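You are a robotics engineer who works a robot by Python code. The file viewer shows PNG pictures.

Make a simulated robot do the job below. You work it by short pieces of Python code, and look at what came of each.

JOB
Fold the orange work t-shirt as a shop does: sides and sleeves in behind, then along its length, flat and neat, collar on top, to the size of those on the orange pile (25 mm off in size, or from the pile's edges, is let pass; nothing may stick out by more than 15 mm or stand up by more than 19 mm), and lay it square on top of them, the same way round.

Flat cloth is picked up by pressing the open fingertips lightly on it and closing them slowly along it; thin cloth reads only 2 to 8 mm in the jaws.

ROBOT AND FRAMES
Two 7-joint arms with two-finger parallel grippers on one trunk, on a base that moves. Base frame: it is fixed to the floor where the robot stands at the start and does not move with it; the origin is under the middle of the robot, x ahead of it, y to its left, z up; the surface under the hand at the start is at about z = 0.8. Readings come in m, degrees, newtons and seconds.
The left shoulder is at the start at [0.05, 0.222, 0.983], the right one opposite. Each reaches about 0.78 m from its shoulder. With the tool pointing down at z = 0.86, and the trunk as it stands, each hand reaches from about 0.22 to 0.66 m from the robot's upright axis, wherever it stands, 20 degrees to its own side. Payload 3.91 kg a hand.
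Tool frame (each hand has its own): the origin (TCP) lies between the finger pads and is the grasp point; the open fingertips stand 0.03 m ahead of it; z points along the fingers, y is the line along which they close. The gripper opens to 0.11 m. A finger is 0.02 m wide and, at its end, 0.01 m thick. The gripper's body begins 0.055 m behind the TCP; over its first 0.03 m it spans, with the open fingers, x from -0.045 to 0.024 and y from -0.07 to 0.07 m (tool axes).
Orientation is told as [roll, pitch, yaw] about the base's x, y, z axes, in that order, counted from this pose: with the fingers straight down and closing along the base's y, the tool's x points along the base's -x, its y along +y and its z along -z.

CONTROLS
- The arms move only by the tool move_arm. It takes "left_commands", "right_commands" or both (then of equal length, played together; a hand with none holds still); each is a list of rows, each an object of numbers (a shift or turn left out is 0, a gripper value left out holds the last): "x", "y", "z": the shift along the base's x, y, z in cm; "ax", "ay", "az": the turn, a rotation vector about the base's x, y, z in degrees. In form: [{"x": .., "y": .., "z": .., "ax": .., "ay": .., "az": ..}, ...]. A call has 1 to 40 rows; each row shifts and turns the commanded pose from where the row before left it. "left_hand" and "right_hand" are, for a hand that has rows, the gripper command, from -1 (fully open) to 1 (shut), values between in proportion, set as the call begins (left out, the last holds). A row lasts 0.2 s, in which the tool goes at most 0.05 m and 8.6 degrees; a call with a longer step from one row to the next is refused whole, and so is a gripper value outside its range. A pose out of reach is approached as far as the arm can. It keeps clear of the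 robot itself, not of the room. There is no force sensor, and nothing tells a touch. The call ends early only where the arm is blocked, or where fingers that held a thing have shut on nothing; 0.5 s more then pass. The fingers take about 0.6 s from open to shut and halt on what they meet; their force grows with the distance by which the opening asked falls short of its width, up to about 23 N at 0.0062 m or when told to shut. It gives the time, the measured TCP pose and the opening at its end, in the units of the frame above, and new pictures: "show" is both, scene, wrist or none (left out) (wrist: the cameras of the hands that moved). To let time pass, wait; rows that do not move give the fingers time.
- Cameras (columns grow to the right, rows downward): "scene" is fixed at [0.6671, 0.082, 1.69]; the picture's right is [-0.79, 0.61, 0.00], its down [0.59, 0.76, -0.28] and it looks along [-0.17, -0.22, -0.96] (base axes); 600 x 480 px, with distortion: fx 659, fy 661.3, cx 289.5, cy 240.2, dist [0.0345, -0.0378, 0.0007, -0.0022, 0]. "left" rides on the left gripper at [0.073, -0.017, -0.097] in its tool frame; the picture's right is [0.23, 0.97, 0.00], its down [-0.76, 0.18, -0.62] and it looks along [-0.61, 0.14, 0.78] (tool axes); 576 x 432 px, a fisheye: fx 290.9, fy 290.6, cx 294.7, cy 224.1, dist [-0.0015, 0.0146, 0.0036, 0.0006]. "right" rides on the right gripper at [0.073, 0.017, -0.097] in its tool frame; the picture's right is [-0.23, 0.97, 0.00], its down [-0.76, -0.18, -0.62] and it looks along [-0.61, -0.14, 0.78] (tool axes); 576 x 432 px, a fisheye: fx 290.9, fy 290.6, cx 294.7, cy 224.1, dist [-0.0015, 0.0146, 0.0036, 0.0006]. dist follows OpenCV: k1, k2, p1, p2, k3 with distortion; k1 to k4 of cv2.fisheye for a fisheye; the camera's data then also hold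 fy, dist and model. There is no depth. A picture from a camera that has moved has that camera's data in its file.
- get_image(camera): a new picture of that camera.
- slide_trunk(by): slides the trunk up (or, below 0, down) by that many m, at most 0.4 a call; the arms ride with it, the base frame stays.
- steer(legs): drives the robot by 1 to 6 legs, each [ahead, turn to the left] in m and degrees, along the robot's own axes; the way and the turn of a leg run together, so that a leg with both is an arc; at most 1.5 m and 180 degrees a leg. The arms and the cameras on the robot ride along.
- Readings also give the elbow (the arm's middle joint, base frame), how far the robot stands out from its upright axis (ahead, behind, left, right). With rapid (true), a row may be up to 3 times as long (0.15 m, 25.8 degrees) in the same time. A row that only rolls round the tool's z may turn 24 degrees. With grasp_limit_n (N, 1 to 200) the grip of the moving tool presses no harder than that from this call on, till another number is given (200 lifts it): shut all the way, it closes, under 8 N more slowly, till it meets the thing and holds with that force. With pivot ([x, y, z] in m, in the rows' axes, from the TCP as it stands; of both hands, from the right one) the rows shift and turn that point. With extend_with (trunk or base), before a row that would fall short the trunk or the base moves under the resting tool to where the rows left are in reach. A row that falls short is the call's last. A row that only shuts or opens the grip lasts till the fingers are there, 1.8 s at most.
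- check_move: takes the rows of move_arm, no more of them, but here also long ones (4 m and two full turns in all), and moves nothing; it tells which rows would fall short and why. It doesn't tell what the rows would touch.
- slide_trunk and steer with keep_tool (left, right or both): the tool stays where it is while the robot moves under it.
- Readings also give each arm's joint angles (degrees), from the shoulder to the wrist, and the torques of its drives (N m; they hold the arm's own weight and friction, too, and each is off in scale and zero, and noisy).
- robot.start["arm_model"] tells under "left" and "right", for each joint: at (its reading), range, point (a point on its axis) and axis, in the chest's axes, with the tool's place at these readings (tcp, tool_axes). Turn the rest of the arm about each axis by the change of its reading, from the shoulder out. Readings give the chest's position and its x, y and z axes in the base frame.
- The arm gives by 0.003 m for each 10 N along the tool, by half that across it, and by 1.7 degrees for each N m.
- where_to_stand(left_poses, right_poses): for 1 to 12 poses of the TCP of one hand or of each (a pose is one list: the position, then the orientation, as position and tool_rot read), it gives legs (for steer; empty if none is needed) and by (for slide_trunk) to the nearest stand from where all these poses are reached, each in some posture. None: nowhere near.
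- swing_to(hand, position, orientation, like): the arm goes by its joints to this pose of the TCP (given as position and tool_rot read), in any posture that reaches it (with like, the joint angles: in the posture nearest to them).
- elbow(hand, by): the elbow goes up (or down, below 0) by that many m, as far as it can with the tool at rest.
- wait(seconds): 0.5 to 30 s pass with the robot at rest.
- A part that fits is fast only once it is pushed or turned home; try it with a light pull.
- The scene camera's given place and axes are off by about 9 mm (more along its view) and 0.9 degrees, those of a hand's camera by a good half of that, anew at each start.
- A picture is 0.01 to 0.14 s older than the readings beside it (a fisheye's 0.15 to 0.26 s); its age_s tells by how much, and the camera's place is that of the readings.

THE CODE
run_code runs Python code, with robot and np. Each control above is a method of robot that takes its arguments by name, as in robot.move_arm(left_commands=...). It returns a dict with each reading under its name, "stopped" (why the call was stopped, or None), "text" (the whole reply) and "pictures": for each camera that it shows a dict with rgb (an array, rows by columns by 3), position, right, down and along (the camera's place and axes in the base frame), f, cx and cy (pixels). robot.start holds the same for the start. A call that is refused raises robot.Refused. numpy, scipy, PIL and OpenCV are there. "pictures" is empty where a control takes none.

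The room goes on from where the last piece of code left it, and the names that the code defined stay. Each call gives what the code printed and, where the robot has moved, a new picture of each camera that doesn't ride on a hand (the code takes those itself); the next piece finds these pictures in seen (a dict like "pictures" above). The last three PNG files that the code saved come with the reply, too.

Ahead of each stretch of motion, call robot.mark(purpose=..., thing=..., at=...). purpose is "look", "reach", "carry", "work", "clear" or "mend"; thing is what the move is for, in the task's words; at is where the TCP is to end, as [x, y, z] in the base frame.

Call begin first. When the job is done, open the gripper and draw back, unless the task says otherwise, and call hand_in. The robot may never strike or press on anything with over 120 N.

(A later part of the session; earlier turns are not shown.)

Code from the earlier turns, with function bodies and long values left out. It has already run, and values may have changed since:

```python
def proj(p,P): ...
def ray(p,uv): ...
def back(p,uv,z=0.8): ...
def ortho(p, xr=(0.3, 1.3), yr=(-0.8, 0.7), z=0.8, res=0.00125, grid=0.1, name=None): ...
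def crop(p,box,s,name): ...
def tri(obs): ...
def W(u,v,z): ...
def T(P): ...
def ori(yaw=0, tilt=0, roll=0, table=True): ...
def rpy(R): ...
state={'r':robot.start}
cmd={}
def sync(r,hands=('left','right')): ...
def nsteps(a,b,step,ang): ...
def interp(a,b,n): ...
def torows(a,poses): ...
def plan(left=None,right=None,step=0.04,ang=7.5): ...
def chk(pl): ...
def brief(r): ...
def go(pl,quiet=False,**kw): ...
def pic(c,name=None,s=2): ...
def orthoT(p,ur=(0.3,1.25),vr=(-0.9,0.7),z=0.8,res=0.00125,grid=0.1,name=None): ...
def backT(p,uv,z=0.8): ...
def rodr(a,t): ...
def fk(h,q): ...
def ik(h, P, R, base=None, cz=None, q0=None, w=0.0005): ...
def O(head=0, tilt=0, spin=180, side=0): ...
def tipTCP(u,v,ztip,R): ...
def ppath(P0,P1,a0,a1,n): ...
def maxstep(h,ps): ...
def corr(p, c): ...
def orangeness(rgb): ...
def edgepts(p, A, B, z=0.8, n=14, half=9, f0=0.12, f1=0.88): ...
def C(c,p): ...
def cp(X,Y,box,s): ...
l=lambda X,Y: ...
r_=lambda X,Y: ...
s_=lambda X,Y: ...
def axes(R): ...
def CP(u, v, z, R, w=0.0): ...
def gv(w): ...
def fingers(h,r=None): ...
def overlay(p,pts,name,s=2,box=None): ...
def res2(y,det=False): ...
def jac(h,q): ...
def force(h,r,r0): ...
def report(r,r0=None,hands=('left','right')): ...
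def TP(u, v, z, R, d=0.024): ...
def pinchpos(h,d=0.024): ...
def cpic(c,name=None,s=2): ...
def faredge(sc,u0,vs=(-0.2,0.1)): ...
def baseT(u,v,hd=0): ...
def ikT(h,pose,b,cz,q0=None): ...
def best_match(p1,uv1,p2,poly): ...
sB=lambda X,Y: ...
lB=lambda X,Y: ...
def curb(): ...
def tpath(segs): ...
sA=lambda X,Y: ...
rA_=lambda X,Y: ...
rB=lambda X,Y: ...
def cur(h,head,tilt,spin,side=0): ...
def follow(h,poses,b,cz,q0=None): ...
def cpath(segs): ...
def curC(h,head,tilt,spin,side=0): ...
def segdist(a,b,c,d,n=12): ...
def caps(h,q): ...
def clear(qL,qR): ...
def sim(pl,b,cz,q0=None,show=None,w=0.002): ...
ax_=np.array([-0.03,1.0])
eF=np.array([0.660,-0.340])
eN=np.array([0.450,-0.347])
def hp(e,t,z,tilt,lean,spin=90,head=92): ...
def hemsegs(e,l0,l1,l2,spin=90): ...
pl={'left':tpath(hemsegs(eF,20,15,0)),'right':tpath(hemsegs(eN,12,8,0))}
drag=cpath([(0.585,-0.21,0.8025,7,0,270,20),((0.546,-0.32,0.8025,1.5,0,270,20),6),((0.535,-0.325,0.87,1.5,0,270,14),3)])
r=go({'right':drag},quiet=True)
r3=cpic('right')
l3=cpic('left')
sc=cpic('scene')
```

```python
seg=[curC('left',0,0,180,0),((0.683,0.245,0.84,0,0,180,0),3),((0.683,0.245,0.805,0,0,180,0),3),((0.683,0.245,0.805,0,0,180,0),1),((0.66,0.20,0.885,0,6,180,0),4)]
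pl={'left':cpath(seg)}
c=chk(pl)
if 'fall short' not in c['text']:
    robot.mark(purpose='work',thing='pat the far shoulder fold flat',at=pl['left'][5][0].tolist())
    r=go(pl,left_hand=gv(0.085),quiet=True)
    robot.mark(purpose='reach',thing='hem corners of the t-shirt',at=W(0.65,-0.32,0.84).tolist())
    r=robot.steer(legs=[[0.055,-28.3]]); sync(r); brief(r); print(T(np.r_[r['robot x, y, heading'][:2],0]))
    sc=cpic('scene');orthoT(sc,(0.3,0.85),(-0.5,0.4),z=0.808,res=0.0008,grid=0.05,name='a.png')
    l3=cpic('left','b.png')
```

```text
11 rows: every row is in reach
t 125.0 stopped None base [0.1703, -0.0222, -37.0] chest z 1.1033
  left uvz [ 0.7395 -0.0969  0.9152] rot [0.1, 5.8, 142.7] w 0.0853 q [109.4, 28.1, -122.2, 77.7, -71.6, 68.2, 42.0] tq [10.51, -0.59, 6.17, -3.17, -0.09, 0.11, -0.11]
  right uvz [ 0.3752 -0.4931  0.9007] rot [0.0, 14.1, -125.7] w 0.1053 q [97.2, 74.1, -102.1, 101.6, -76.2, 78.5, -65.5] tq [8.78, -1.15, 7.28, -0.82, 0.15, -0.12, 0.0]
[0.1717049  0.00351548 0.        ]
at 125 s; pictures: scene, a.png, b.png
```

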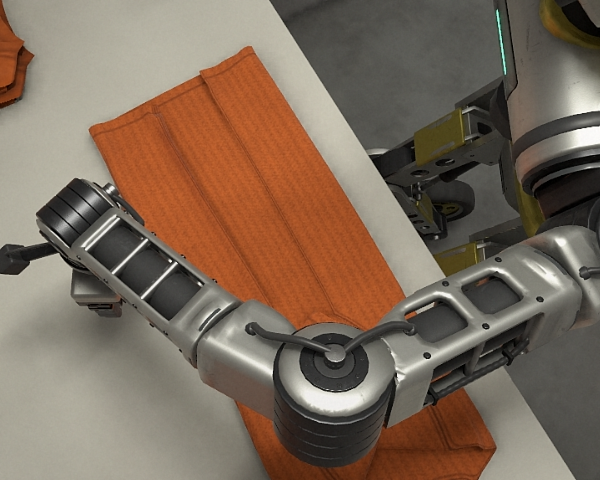

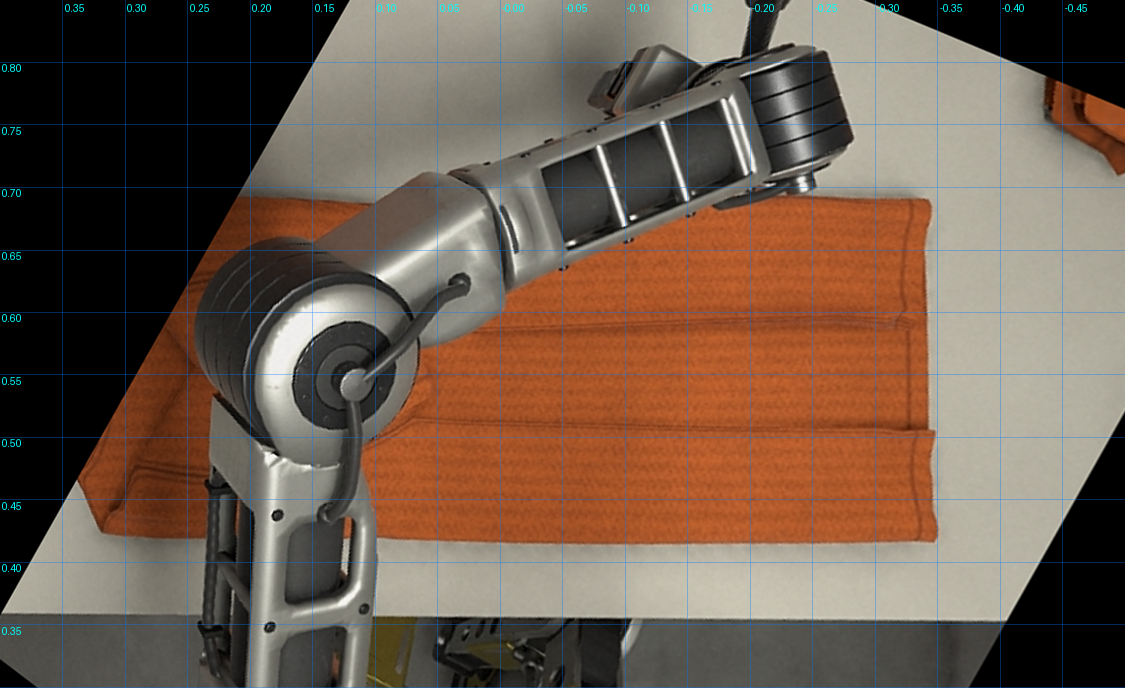

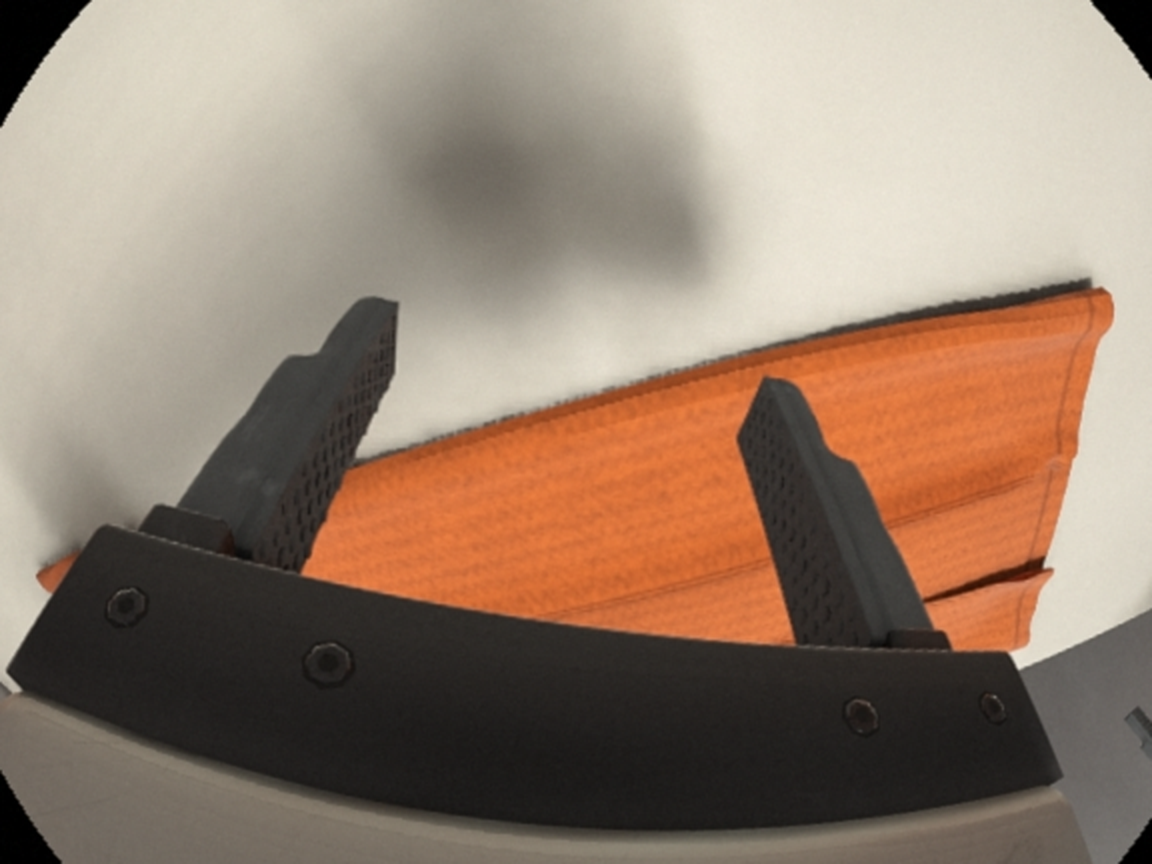

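```python
eF=np.array([0.657,-0.342]); eN=np.array([0.450,-0.347])
RL=O(91,1.0,90,-19);RR=O(91,1.0,90,-13)
cF=eF+np.array([0,0.020]); cN=eN+np.array([0,0.020])
pl=plan(left=[CP(*cF,0.865,RL),CP(*cF,0.825,RL)],right=[CP(*cN,0.865,RR),CP(*cN,0.825,RR)],step=[0.03,0.015])
b,cz=curb(); sim(pl,b,cz,show=(3,6))
c=chk(pl)
if 'fall short' not in c['text']:
    r=go(pl,left_hand=gv(0.048),right_hand=gv(0.048)); rA=r
    l3=cpic('left','a.png');r3=cpic('right','b.png')
    for h,p in (('l',l3),('r',r3)):
        u0=0.657 if h=='l' else 0.45
        e=edgepts(p,(u0-0.02,-0.345),(u0+0.02,-0.345),z=0.805,n=9,half=14,f0=0,f1=1); print(h,backT(p,e,0.805).round(4)[:,:2].tolist() if len(e) else None)
```

```text
Traceback (most recent call last):
  File "code72", line 6, in <module>
    b,cz=curb(); sim(pl,b,cz,show=(3,6))
                 ~~~^^^^^^^^^^^^^^^^^^^^
  File "code67", line 24, in sim
    for h in pl: q[h],ep,er=ik(h,*pl[h][i],base=bi,cz=ci_,q0=q[h],w=w); err[h]=(ep,er)
                            ~~^^^^^^^^^^^^^^^^^^^^^^^^^^^^^^^^^^^^^^^^
  File "code6", line 18, in ik
    B=Rot.from_euler('z',base[2],degrees=True).as_matrix()
                         ~~~~^^^
TypeError: 'float' object is not subscriptable
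at 125 s; pictures: none, as the robot has not moved
```

```python
def curb(): return tuple(state['r']['robot x, y, heading']),state['r']['chest position'][2]
b,cz=curb(); sim(pl,b,cz,show=(3,6))
c=chk(pl)
if 'fall short' not in c['text']:
    r=go(pl,left_hand=gv(0.048),right_hand=gv(0.048)); rA=r
    l3=cpic('left','a.png');r3=cpic('right','b.png')
    for h,p in (('l',l3),('r',r3)):
        u0=0.657 if h=='l' else 0.45
        e=edgepts(p,(u0-0.02,-0.345),(u0+0.04,-0.345),z=0.805,n=9,half=14,f0=0,f1=1); print(h,backT(p,e,0.805).round(4)[:,:2].tolist() if len(e) else None)
```

```text
3 L [108, 11, -123, 70, -74, 66, 67] (0.0, 0.0) [0.59, 0.08, 1.18] R [97, 68, -102, 114, -85, 71, -19] (0.0, 0.0) [0.1, -0.51, 1.11] (np.float64(0.215), 'body', 'cam')
6 L [104, -6, -123, 54, -74, 69, 79] (0.0, 0.0) [0.55, -0.0, 1.16] R [97, 59, -102, 120, -94, 70, 18] (0.0, 0.0) [0.14, -0.51, 1.12] (np.float64(0.104), 'body', 'cam')
11 L [92, -21, -126, 30, -76, 71, 81] (0.0, 0.0) [0.5, -0.06, 1.1] R [92, 50, -105, 120, -104, 68, 43] (0.0, 0.0) [0.19, -0.5, 1.11] (np.float64(0.042), 'wr', 'cam')
12 rows: every row is in reach
t 127.8 stopped None base [0.1704, -0.0222, -37.0] chest z 1.1055
  left uvz [ 0.6574 -0.3228  0.8563] rot [-1.3, 19.2, 172.1] w 0.0476 q [89.4, -21.3, -118.4, 27.6, -84.5, 73.9, 80.1] tq [10.86, -0.64, 2.37, -3.87, -0.24, 0.16, -0.19]
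  right uvz [ 0.4531 -0.3272  0.8557] rot [-1.2, 12.9, 172.0] w 0.0497 q [92.8, 50.4, -106.7, 120.0, -104.1, 66.3, 43.8] tq [10.43, -0.4, 6.64, -0.13, -0.3, -0.25, 0.03]
l [[0.682, -0.3402], [0.6895, -0.34]]
r [[0.4675, -0.3429], [0.475, -0.3425], [0.4825, -0.3423], [0.49, -0.3426]]
at 128 s; pictures: scene, a.png, b.png
```

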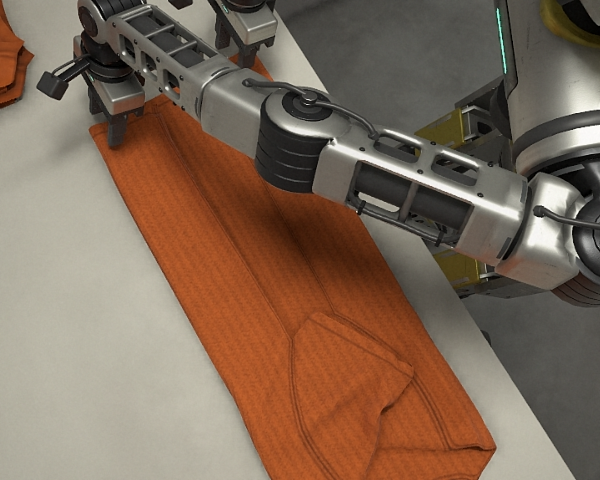

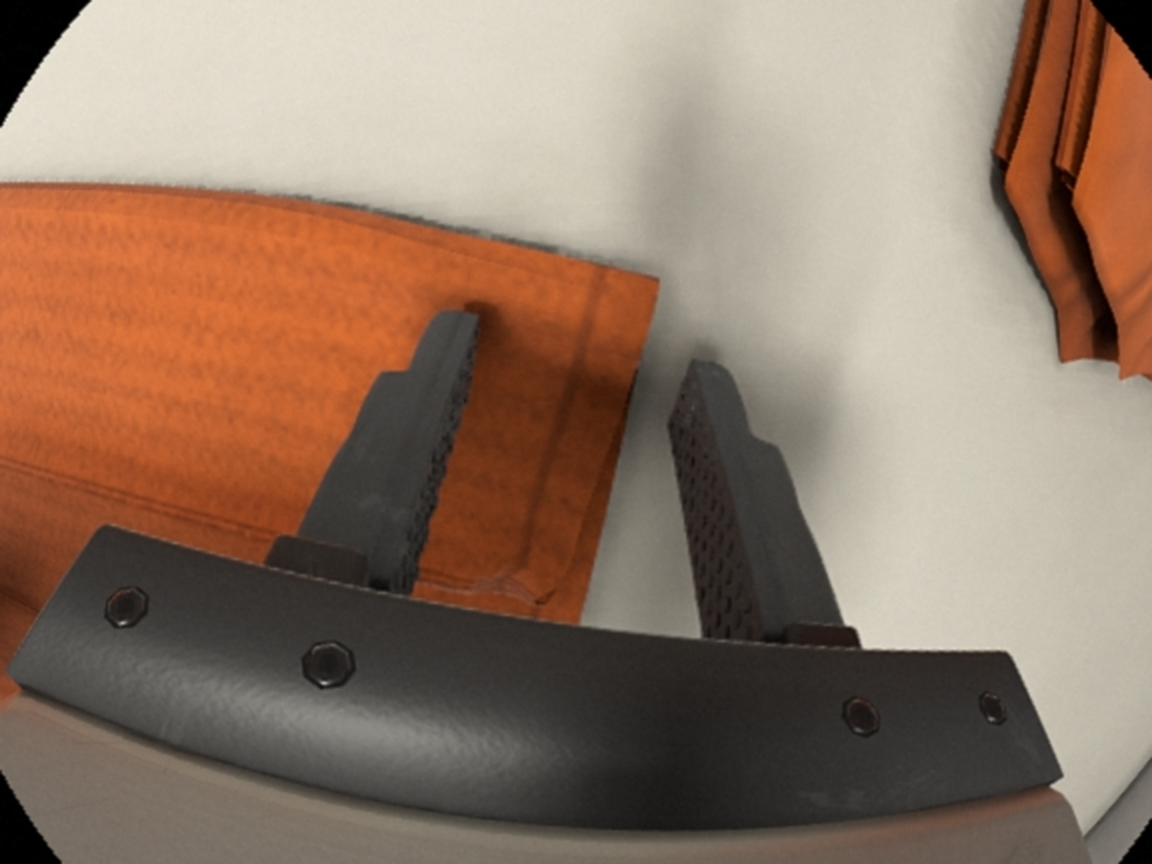

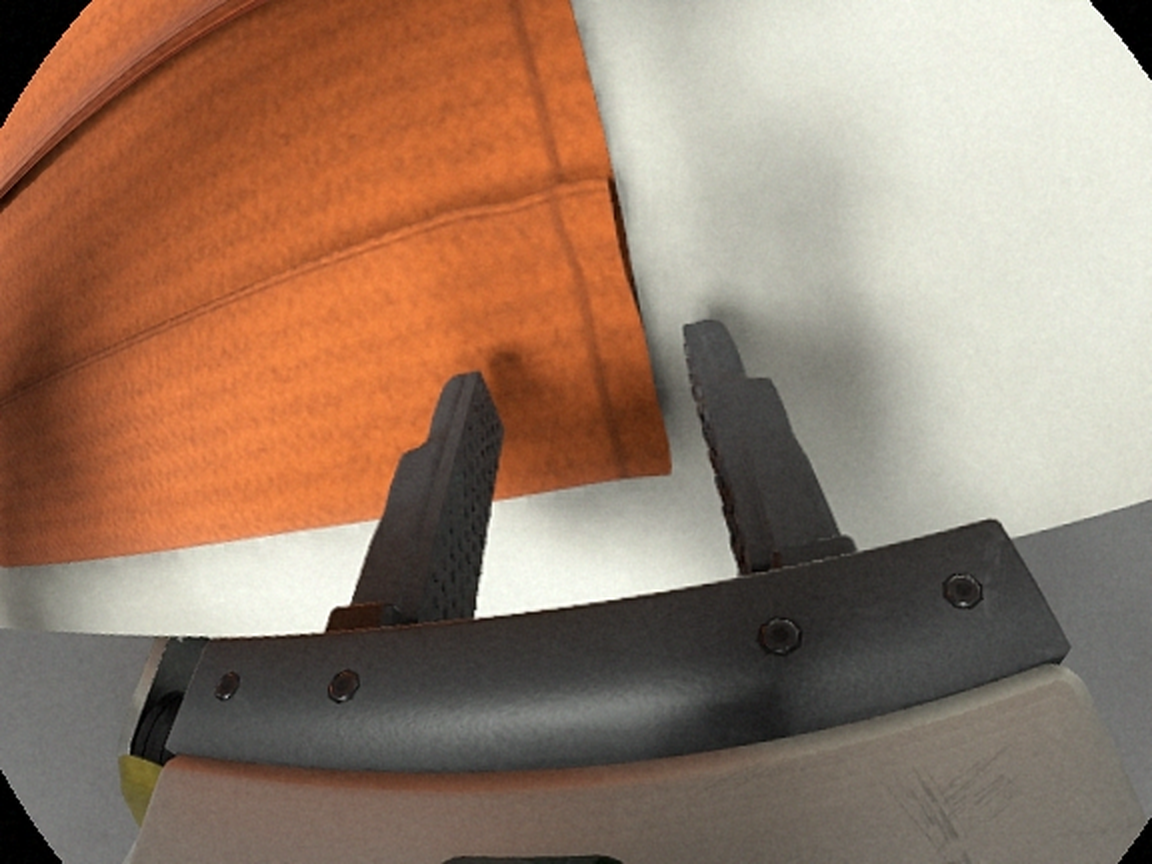

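```python
RL=O(91,2.7,90,-21);RR=O(91,2.7,90,-13)
cF=np.array([0.657,-0.3195]); cN=np.array([0.450,-0.3225])
pl=plan(left=[CP(*cF,0.8008,RL)],right=[CP(*cN,0.8008,RR)],step=0.007)
c=chk(pl)
if 'fall short' not in c['text']:
    r=go(pl,quiet=True); report(r,rA)
    l3=cpic('left');r3=cpic('right')
    crop(l3,(190,110,400,270),5,'a.png');crop(r3,(190,110,400,270),5,'b.png')
```

```text
4 rows: every row is in reach
left err mm [ 0.5 -0.8  1.6] w 0.0476 F [0.6 0.9 2.8]   right err mm [-0.  -0.3  1.5] w 0.0494 F [ 1.3 -0.6  3.2]
at 129 s; pictures: scene, a.png, b.png
```

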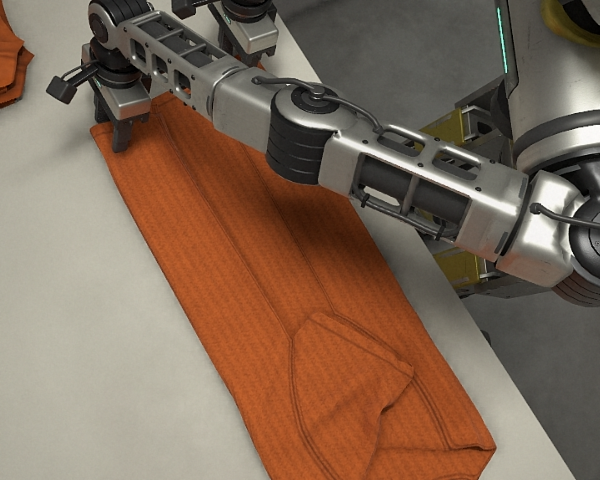

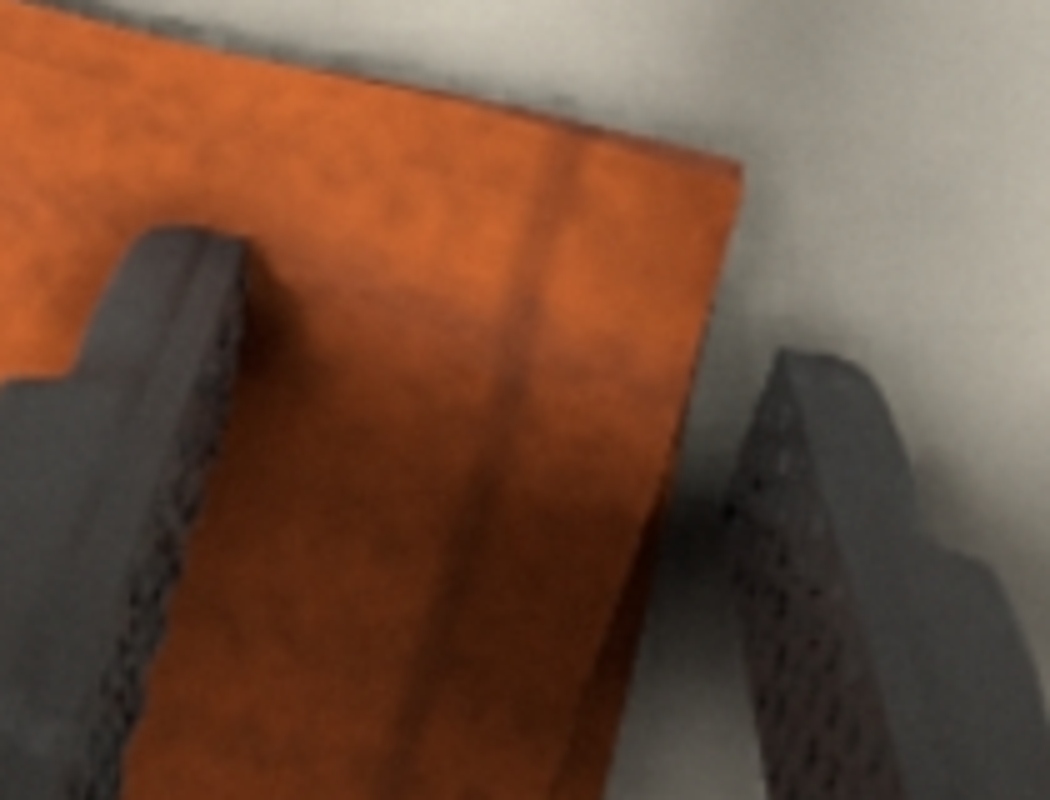

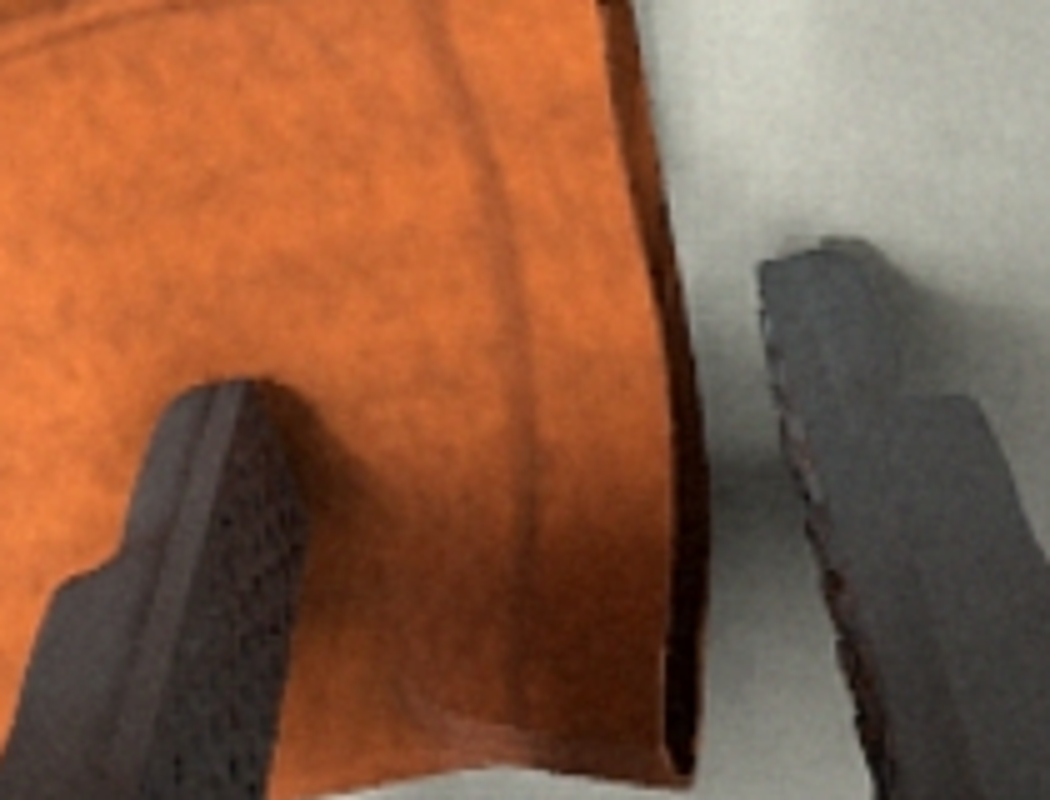

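```python
pl={'left':interp(cmd['left'],CP(*(cF+[0,0.005]),0.7998,RL),4),'right':interp(cmd['right'],CP(*(cN+[0,0.005]),0.7998,RR),4)}
robot.mark(purpose='work',thing='pinch the hem of the t-shirt',at=pl['left'][-1][0].tolist())
r=go(pl,left_hand=1,right_hand=1,grasp_limit_n=7,quiet=True); report(r,rA); print(r['time_s'])
l3=cpic('left','a.png');r3=cpic('right','b.png')
```

```text
left err mm [0.3 0.4 3. ] w 0.0312 F [-0.6  0.4  4.4]   right err mm [0.1 0.8 2.6] w 0.0325 F [1.2 1.2 5.6]   
130.4
at 131 s; pictures: scene, a.png, b.png
```

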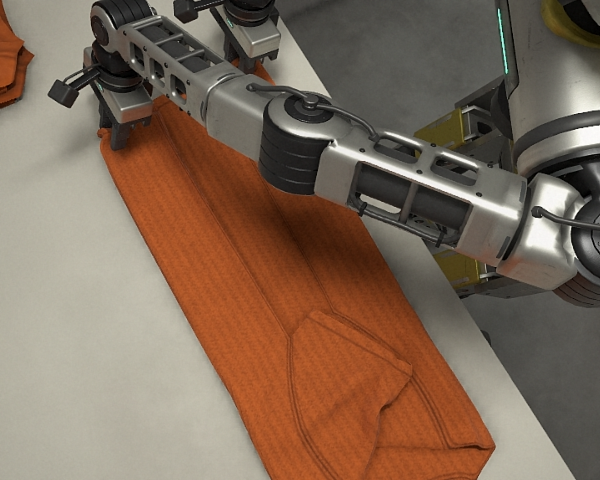

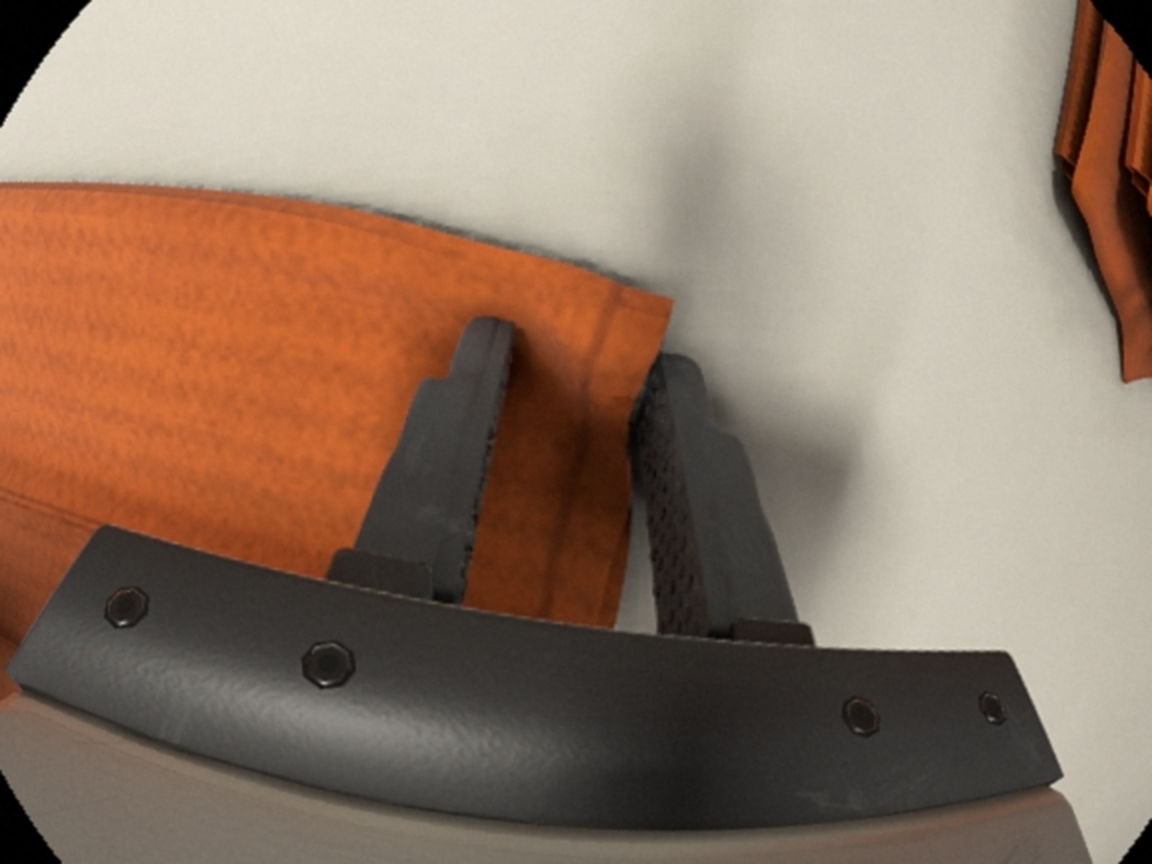

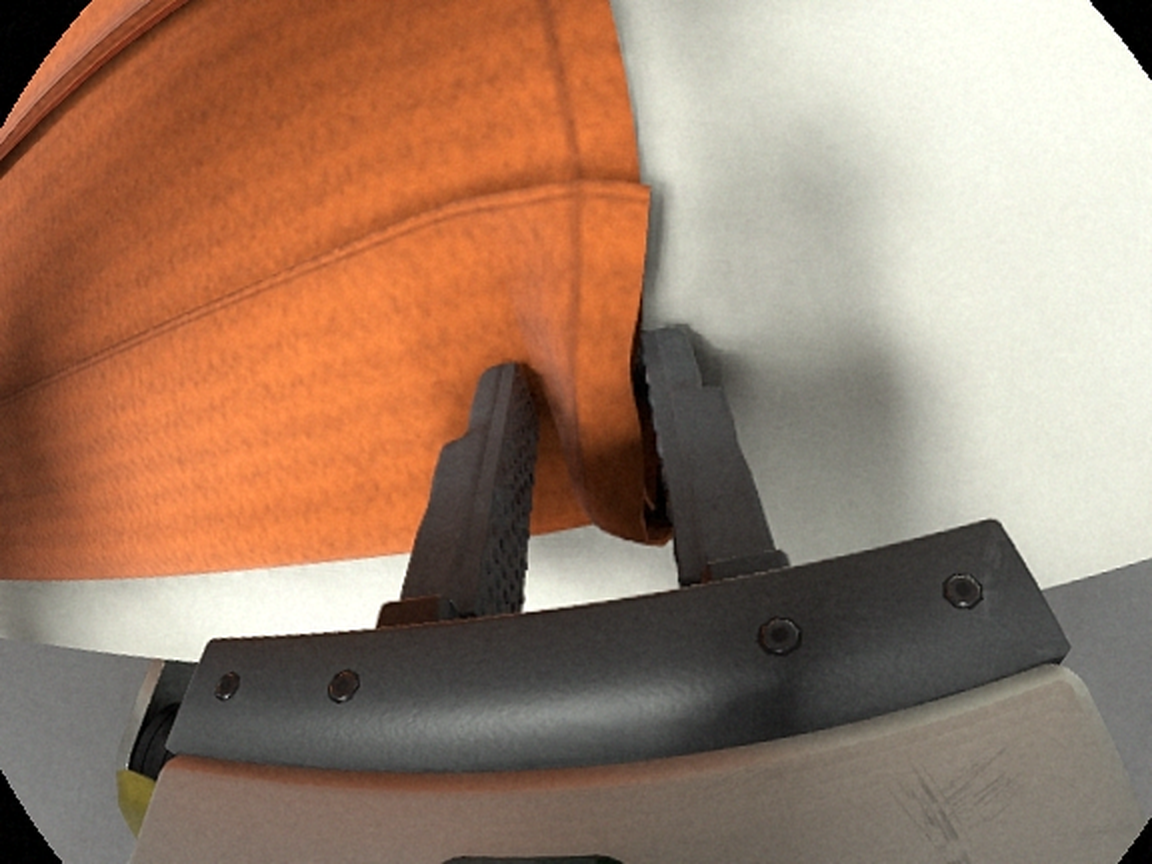

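```python
import inspect
pL=cpic('left','l0.png'); pR=cpic('right','r0.png'); pS=cpic('scene','s0.png')
print(state['r']['text'])
```

```text
time_s: 130.4
left_position: [0.6013, -0.4101, 0.8344]
left_tool_rot: [-3.0, 21.3, 171.3]
left_width: 0.0312
left_joint angles: [87.4, -21.1, -120.6, 29.6, -87.1, 72.6, 82.8]
left_joint torques: [8.74, -0.44, 2.32, -2.96, -0.07, -0.09, -0.04]
left_elbow: [0.487, -0.134, 1.083]
right_position: [0.4005, -0.3823, 0.8338]
right_tool_rot: [-3.2, 13.4, 171.5]
right_width: 0.0325
right_joint angles: [89.2, 49.7, -107.2, 119.1, -106.7, 62.9, 44.9]
right_joint torques: [8.16, -0.09, 4.37, -0.04, -0.49, 0.31, 0.01]
right_elbow: [0.115, -0.526, 1.097]
left joints allow a turn about the tool's z of: [250.0, -90.0]
right joints allow a turn about the tool's z of: [130.0, -220.0]
trunk travel left (down, up): [-0.345, 0.137]
robot x, y, heading: [0.1704, -0.0222, -37.0]
stands out: [0.62, 0.29, 0.29, 0.5]
chest position: [0.17, -0.0211, 1.1055]
chest axes: [[0.8019, -0.5975, 0.0011], [0.5975, 0.8019, -0.0002], [-0.0007, 0.0008, 1.0]]
at 133 s; pictures: l0.png, r0.png, s0.png
```

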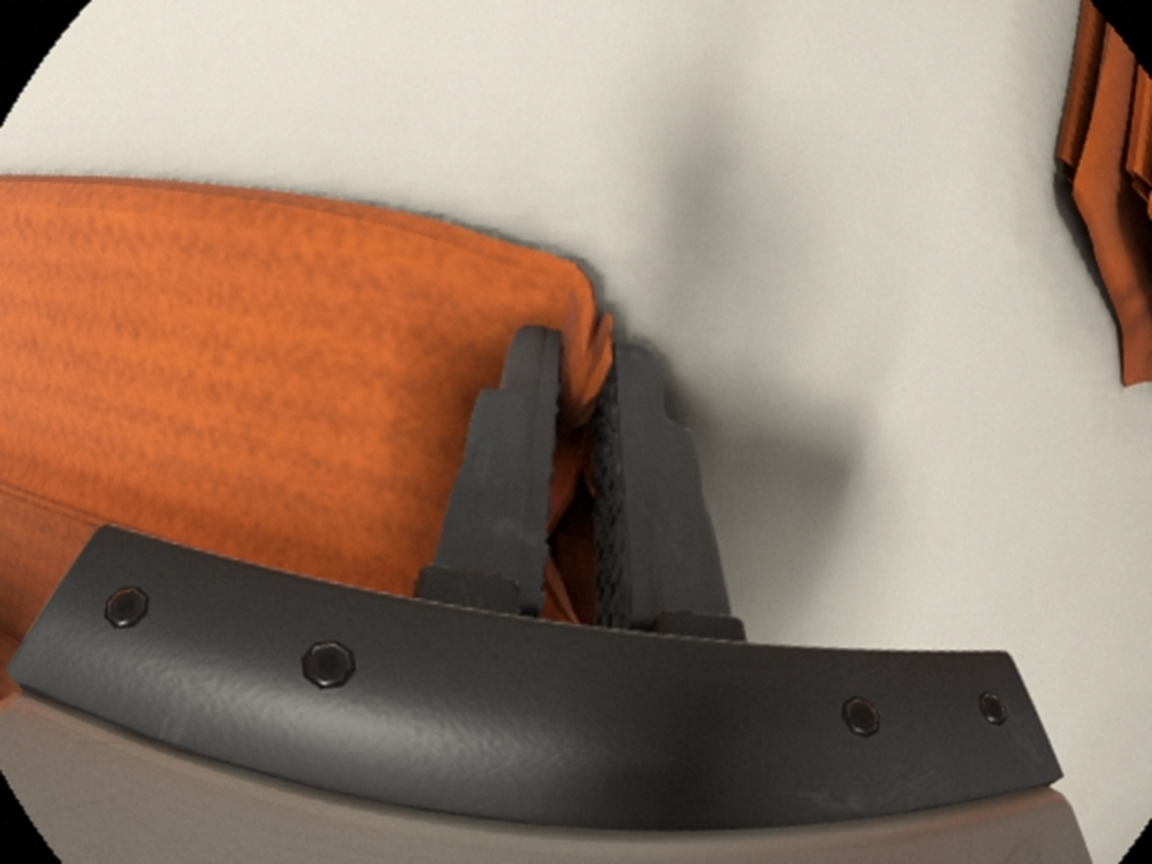

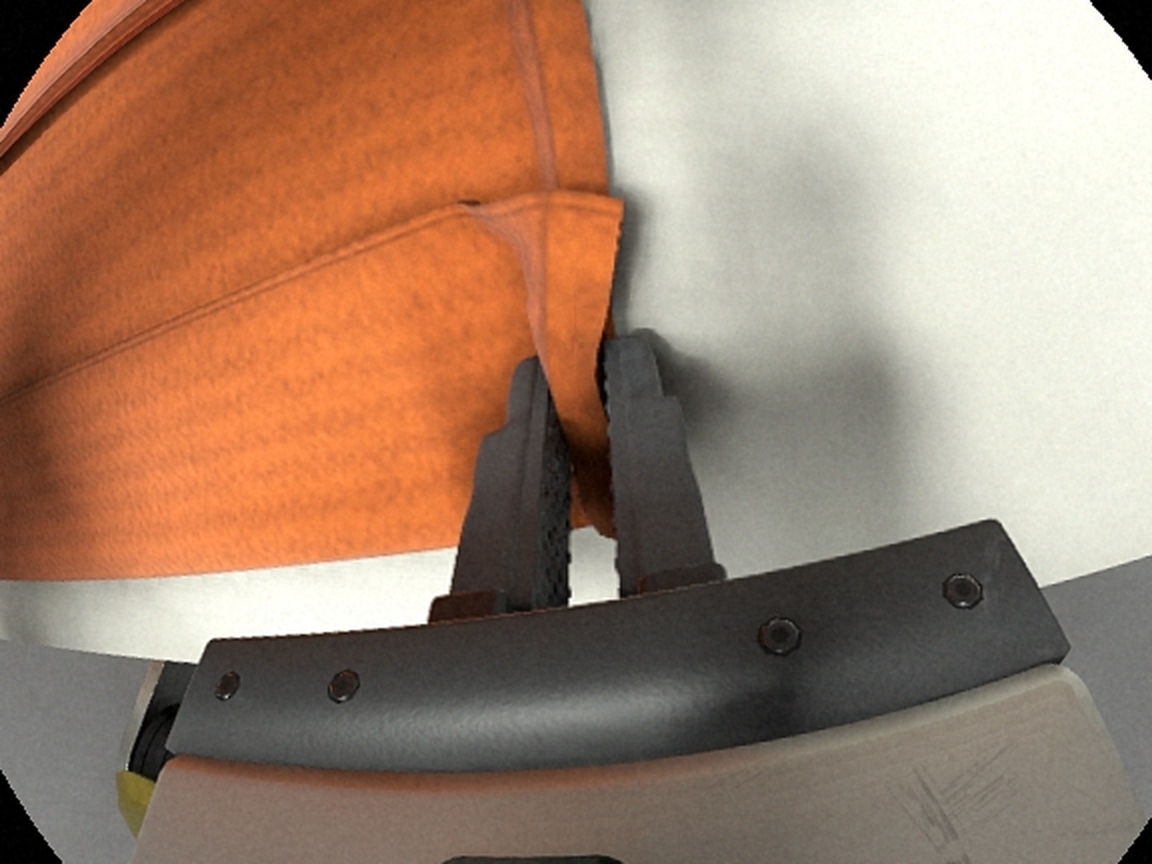

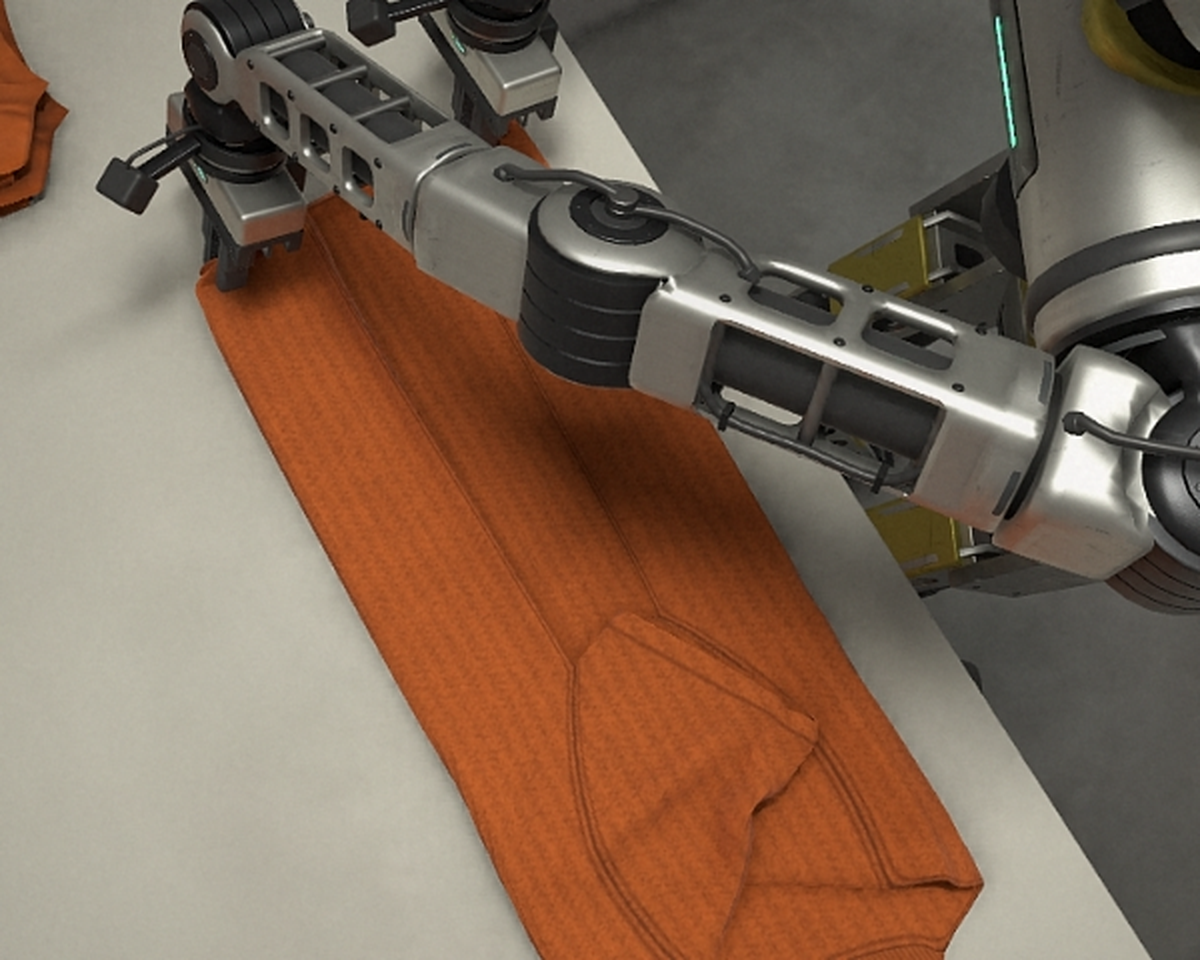

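```python
robot.mark(purpose="reach",thing="hem of the orange work t-shirt",at=[float(x) for x in cmd['left'][0]])
r=go({'left':[cmd['left']],'right':[cmd['right']]},left_hand=1,right_hand=1,grasp_limit_n=20)
report(r)
pL=cpic('left','l0.png'); pR=cpic('right','r0.png')
print(pinchpos('left'),pinchpos('right'),eF,eN,ax_)
```

```text
t 133.5 stopped None base [0.1704, -0.0222, -37.0] chest z 1.1055
  left uvz [ 0.6557 -0.3162  0.8349] rot [-3.2, 21.4, 171.2] w 0.006 q [87.2, -21.6, -120.6, 28.7, -87.2, 72.9, 82.4] tq [8.19, 0.37, 2.09, -2.08, -0.03, 0.01, -0.03]
  right uvz [ 0.4535 -0.3187  0.8344] rot [-3.0, 13.3, 171.8] w 0.0057 q [89.2, 49.7, -107.0, 119.1, -106.7, 63.2, 44.6] tq [7.82, 0.08, 4.51, 0.74, -0.17, -0.32, 0.03]
left err mm [ 0.  -0.2  3.5] w 0.006 F    right err mm [0.4 0.3 3.2] w 0.0057 F    
[ 0.66419205 -0.31480721  0.80897497] [ 0.45839937 -0.31773481  0.80788674] [ 0.657 -0.342] [ 0.45  -0.347] [-0.03  1.  ]
at 134 s; pictures: scene, l0.png, r0.png
```

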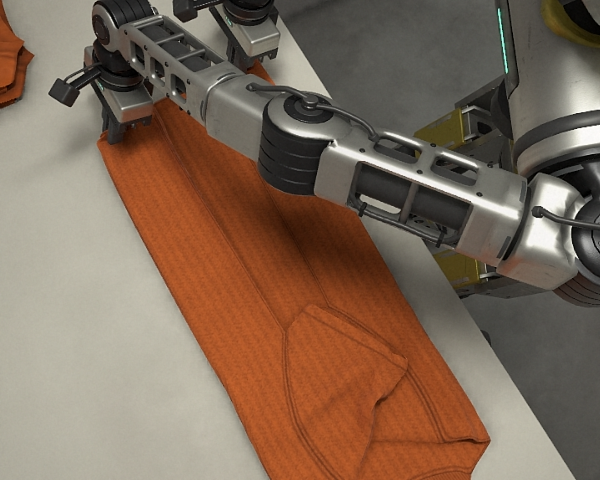

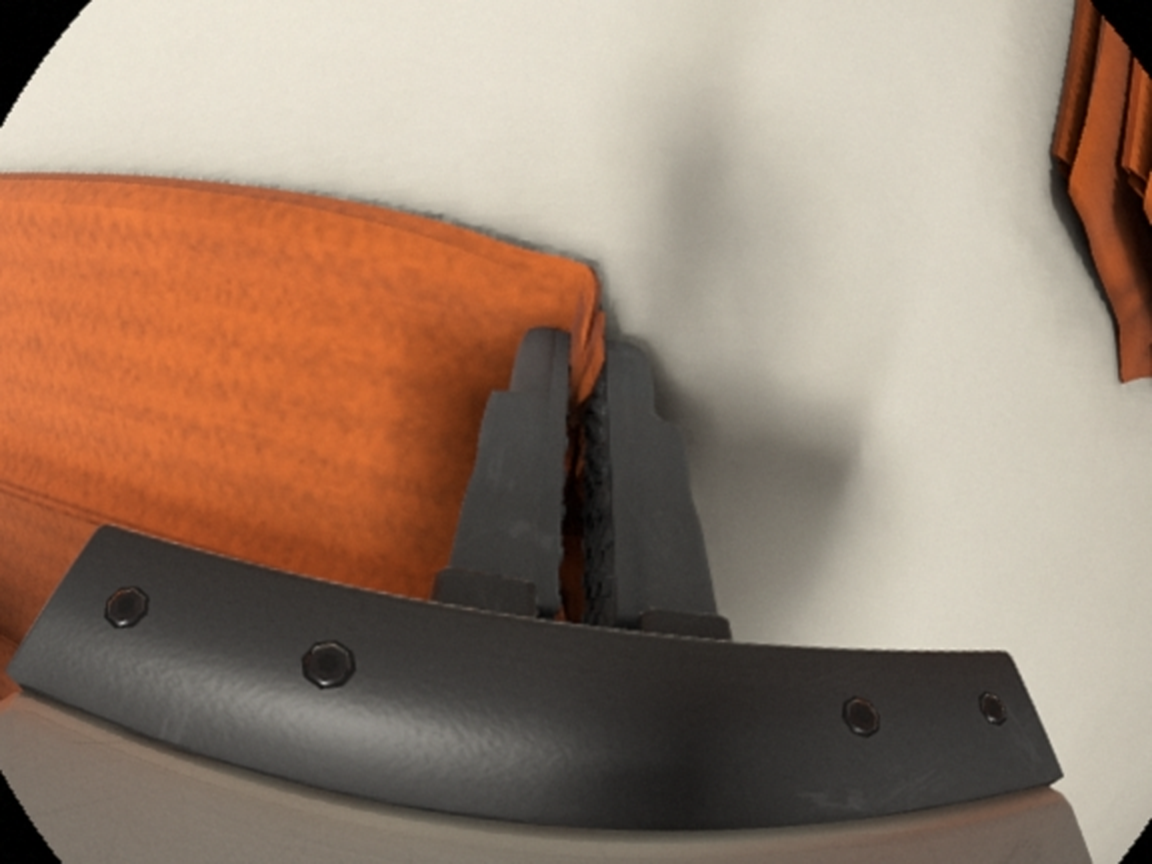

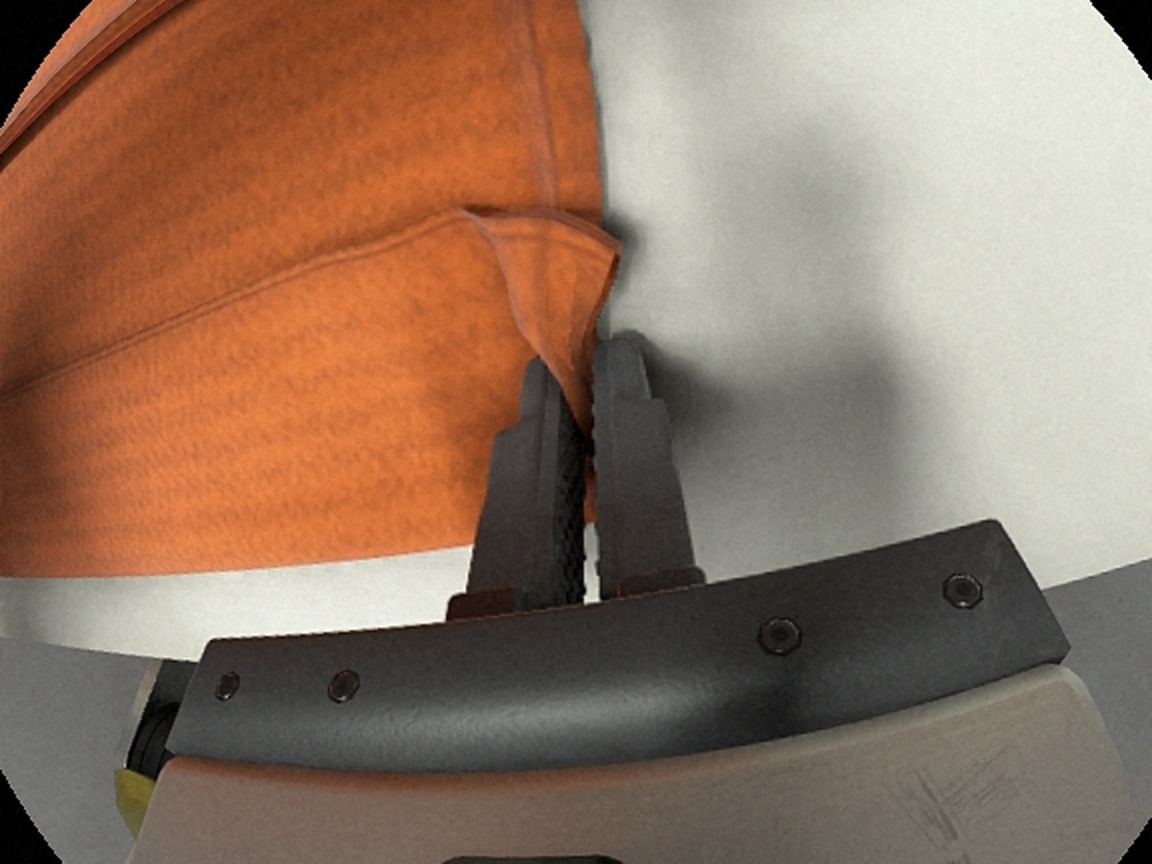

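```python
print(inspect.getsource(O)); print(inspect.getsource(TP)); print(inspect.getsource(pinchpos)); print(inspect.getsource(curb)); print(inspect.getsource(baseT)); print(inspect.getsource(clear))
cF=cur('left',91,2.7,90,-21); cN=cur('right',91,2.7,90,-13)
print(cF,cN)
eF=np.array([cF[0],cF[1]])-ax_*0.03; eN=np.array([cN[0],cN[1]])-ax_*0.03
sL=[cF,(hp(eF,0.045,0.89,0,21),3),(hp(eF,0.06,1.05,0,21),4),(hp(eF,0.07,1.17,0,21),4),(hp(eF,0.12,1.09,-5,15),3),(hp(eF,0.20,1.0,-12,15),3)]
sR=[cN,(hp(eN,0.045,0.89,0,13),3),(hp(eN,0.06,1.05,0,13),4),(hp(eN,0.07,1.17,0,13),4),(hp(eN,0.12,1.09,-5,5),3),(hp(eN,0.20,1.0,-12,0),3)]
pl={'left':tpath(sL),'right':tpath(sR)}
q=sim(pl,curb(),1.105)
print(chk(pl)['text'])
```

```text
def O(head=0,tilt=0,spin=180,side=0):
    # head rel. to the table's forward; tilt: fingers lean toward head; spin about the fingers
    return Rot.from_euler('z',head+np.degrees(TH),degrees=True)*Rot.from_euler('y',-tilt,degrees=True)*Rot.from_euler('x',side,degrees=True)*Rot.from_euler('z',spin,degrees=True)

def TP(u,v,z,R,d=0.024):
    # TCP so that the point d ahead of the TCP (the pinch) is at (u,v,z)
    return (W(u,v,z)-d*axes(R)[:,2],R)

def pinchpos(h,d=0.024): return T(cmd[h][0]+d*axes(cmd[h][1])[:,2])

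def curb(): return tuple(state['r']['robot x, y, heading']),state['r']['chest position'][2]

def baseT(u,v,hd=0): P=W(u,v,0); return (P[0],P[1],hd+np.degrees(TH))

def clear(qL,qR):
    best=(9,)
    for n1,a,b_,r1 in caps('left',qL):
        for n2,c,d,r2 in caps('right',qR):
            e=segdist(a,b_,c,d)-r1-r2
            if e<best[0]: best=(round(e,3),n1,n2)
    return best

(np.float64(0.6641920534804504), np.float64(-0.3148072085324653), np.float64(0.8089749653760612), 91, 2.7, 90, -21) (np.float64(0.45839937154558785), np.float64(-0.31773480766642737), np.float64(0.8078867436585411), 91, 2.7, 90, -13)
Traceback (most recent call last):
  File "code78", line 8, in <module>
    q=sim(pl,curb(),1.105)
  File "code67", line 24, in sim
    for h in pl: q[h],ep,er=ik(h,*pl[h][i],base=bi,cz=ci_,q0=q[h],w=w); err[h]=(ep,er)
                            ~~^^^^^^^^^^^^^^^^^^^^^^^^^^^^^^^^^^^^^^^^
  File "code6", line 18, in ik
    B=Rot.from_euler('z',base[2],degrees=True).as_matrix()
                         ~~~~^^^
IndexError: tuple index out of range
at 134 s; pictures: none, as the robot has not moved
```

```python
q=sim(pl,*curb())
print(chk(pl)['text'])
```

```text
0 L [93, -16, -119, 40, -87, 73, 87] (0.0, 0.0) [0.52, -0.05, 1.11] R [92, 49, -106, 121, -104, 67, 46] (0.0, 0.0) [0.19, -0.5, 1.11] (np.float64(0.042), 'wr', 'cam')
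1 L [97, -13, -118, 46, -86, 74, 90] (0.0, 0.0) [0.53, -0.03, 1.13] R [96, 48, -104, 122, -101, 70, 46] (0.0, 0.0) [0.2, -0.5, 1.12] (np.float64(0.034), 'wr', 'cam')
2 L [101, -11, -116, 50, -85, 75, 91] (0.0, 0.0) [0.54, -0.03, 1.15] R [99, 48, -102, 123, -97, 73, 47] (0.0, 0.0) [0.2, -0.5, 1.13] (np.float64(0.035), 'wr', 'cam')
3 L [105, -9, -114, 52, -83, 79, 90] (0.0, 0.0) [0.54, -0.02, 1.17] R [104, 47, -98, 123, -91, 77, 46] (0.0, 0.0) [0.2, -0.5, 1.16] (np.float64(0.032), 'fore', 'cam')
4 L [109, -8, -112, 52, -81, 82, 88] (0.0, 0.0) [0.54, -0.01, 1.19] R [108, 47, -95, 122, -84, 81, 45] (0.0, 0.0) [0.2, -0.49, 1.17] (np.float64(0.04), 'wr', 'cam')
5 L [113, -8, -110, 51, -79, 86, 86] (0.0, 0.0) [0.53, -0.01, 1.21] R [112, 45, -92, 120, -79, 85, 44] (0.0, 0.0) [0.2, -0.49, 1.19] (np.float64(0.035), 'wr', 'cam')
6 L [116, -9, -108, 47, -77, 90, 82] (0.0, 0.0) [0.52, -0.01, 1.23] R [116, 44, -89, 116, -73, 89, 44] (0.0, 0.0) [0.2, -0.48, 1.21] (np.float64(0.034), 'wr', 'cam')
7 L [118, -10, -107, 43, -76, 93, 79] (0.0, 0.0) [0.52, -0.01, 1.24] R [119, 42, -87, 113, -70, 92, 43] (0.0, 0.0) [0.2, -0.48, 1.22] (np.float64(0.033), 'wr', 'cam')
8 L [120, -11, -106, 38, -75, 96, 76] (0.0, 0.0) [0.51, -0.01, 1.24] R [122, 40, -85, 109, -67, 95, 42] (0.0, 0.0) [0.21, -0.47, 1.23] (np.float64(0.032), 'fore', 'cam')
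9 L [122, -14, -106, 30, -75, 99, 71] (0.0, 0.0) [0.49, -0.02, 1.25] R [125, 38, -84, 104, -64, 99, 41] (0.0, 0.0) [0.21, -0.46, 1.25] (np.float64(0.031), 'fore', 'cam')
10 L [122, -22, -102, 12, -79, 104, 61] (0.5, 0.1) [0.46, -0.05, 1.24] R [127, 36, -83, 99, -62, 102, 39] (0.0, 0.0) [0.21, -0.45, 1.26] (np.float64(0.021), 'fore', 'cam')
11 L [122, -6, -100, 41, -77, 99, 76] (0.0, 0.0) [0.52, 0.01, 1.26] R [126, 34, -84, 103, -62, 101, 43] (0.0, 0.0) [0.22, -0.45, 1.26] (np.float64(0.041), 'fore', 'cam')
12 L [121, 2, -100, 55, -76, 96, 82] (0.0, 0.0) [0.54, 0.04, 1.26] R [125, 31, -86, 105, -63, 99, 47] (0.0, 0.0) [0.24, -0.44, 1.26] (np.float64(0.038), 'wr', 'cam')
13 L [119, 8, -100, 66, -76, 92, 86] (0.0, 0.0) [0.56, 0.07, 1.25] R [123, 27, -88, 107, -64, 98, 51] (0.0, 0.0) [0.26, -0.43, 1.26] (np.float64(0.031), 'wr', 'cam')
14 L [118, 17, -101, 79, -78, 86, 92] (0.0, 0.0) [0.58, 0.11, 1.24] R [122, 22, -90, 109, -65, 96, 56] (0.0, 0.0) [0.28, -0.41, 1.26] (np.float64(0.035), 'wr', 'cam')
15 L [117, 25, -102, 90, -81, 81, 96] (0.0, 0.0) [0.59, 0.15, 1.23] R [120, 16, -93, 110, -67, 94, 62] (0.0, 0.0) [0.3, -0.39, 1.25] (np.float64(0.037), 'wr', 'cam')
16 L [115, 32, -104, 100, -86, 76, 99] (0.0, 0.0) [0.6, 0.19, 1.21] R [118, 9, -95, 109, -68, 92, 67] (0.0, 0.0) [0.33, -0.36, 1.24] (np.float64(0.031), 'wr', 'cam')
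17 rows: left hand would fall short: row 11 (row 11: the arm is stretched; short by 0.01 m and 0.0 degrees; another posture of the arm reaches the last pose; with extend_with the robot looks for a place from which the rows are in reach)
left hand would fall short: row 11 (row 11: the arm is stretched; short by 0.01 m and 0.0 degrees; another posture of the arm reaches the last pose; with extend_with the robot looks for a place from which the rows are in reach)
at 134 s; pictures: scene
```

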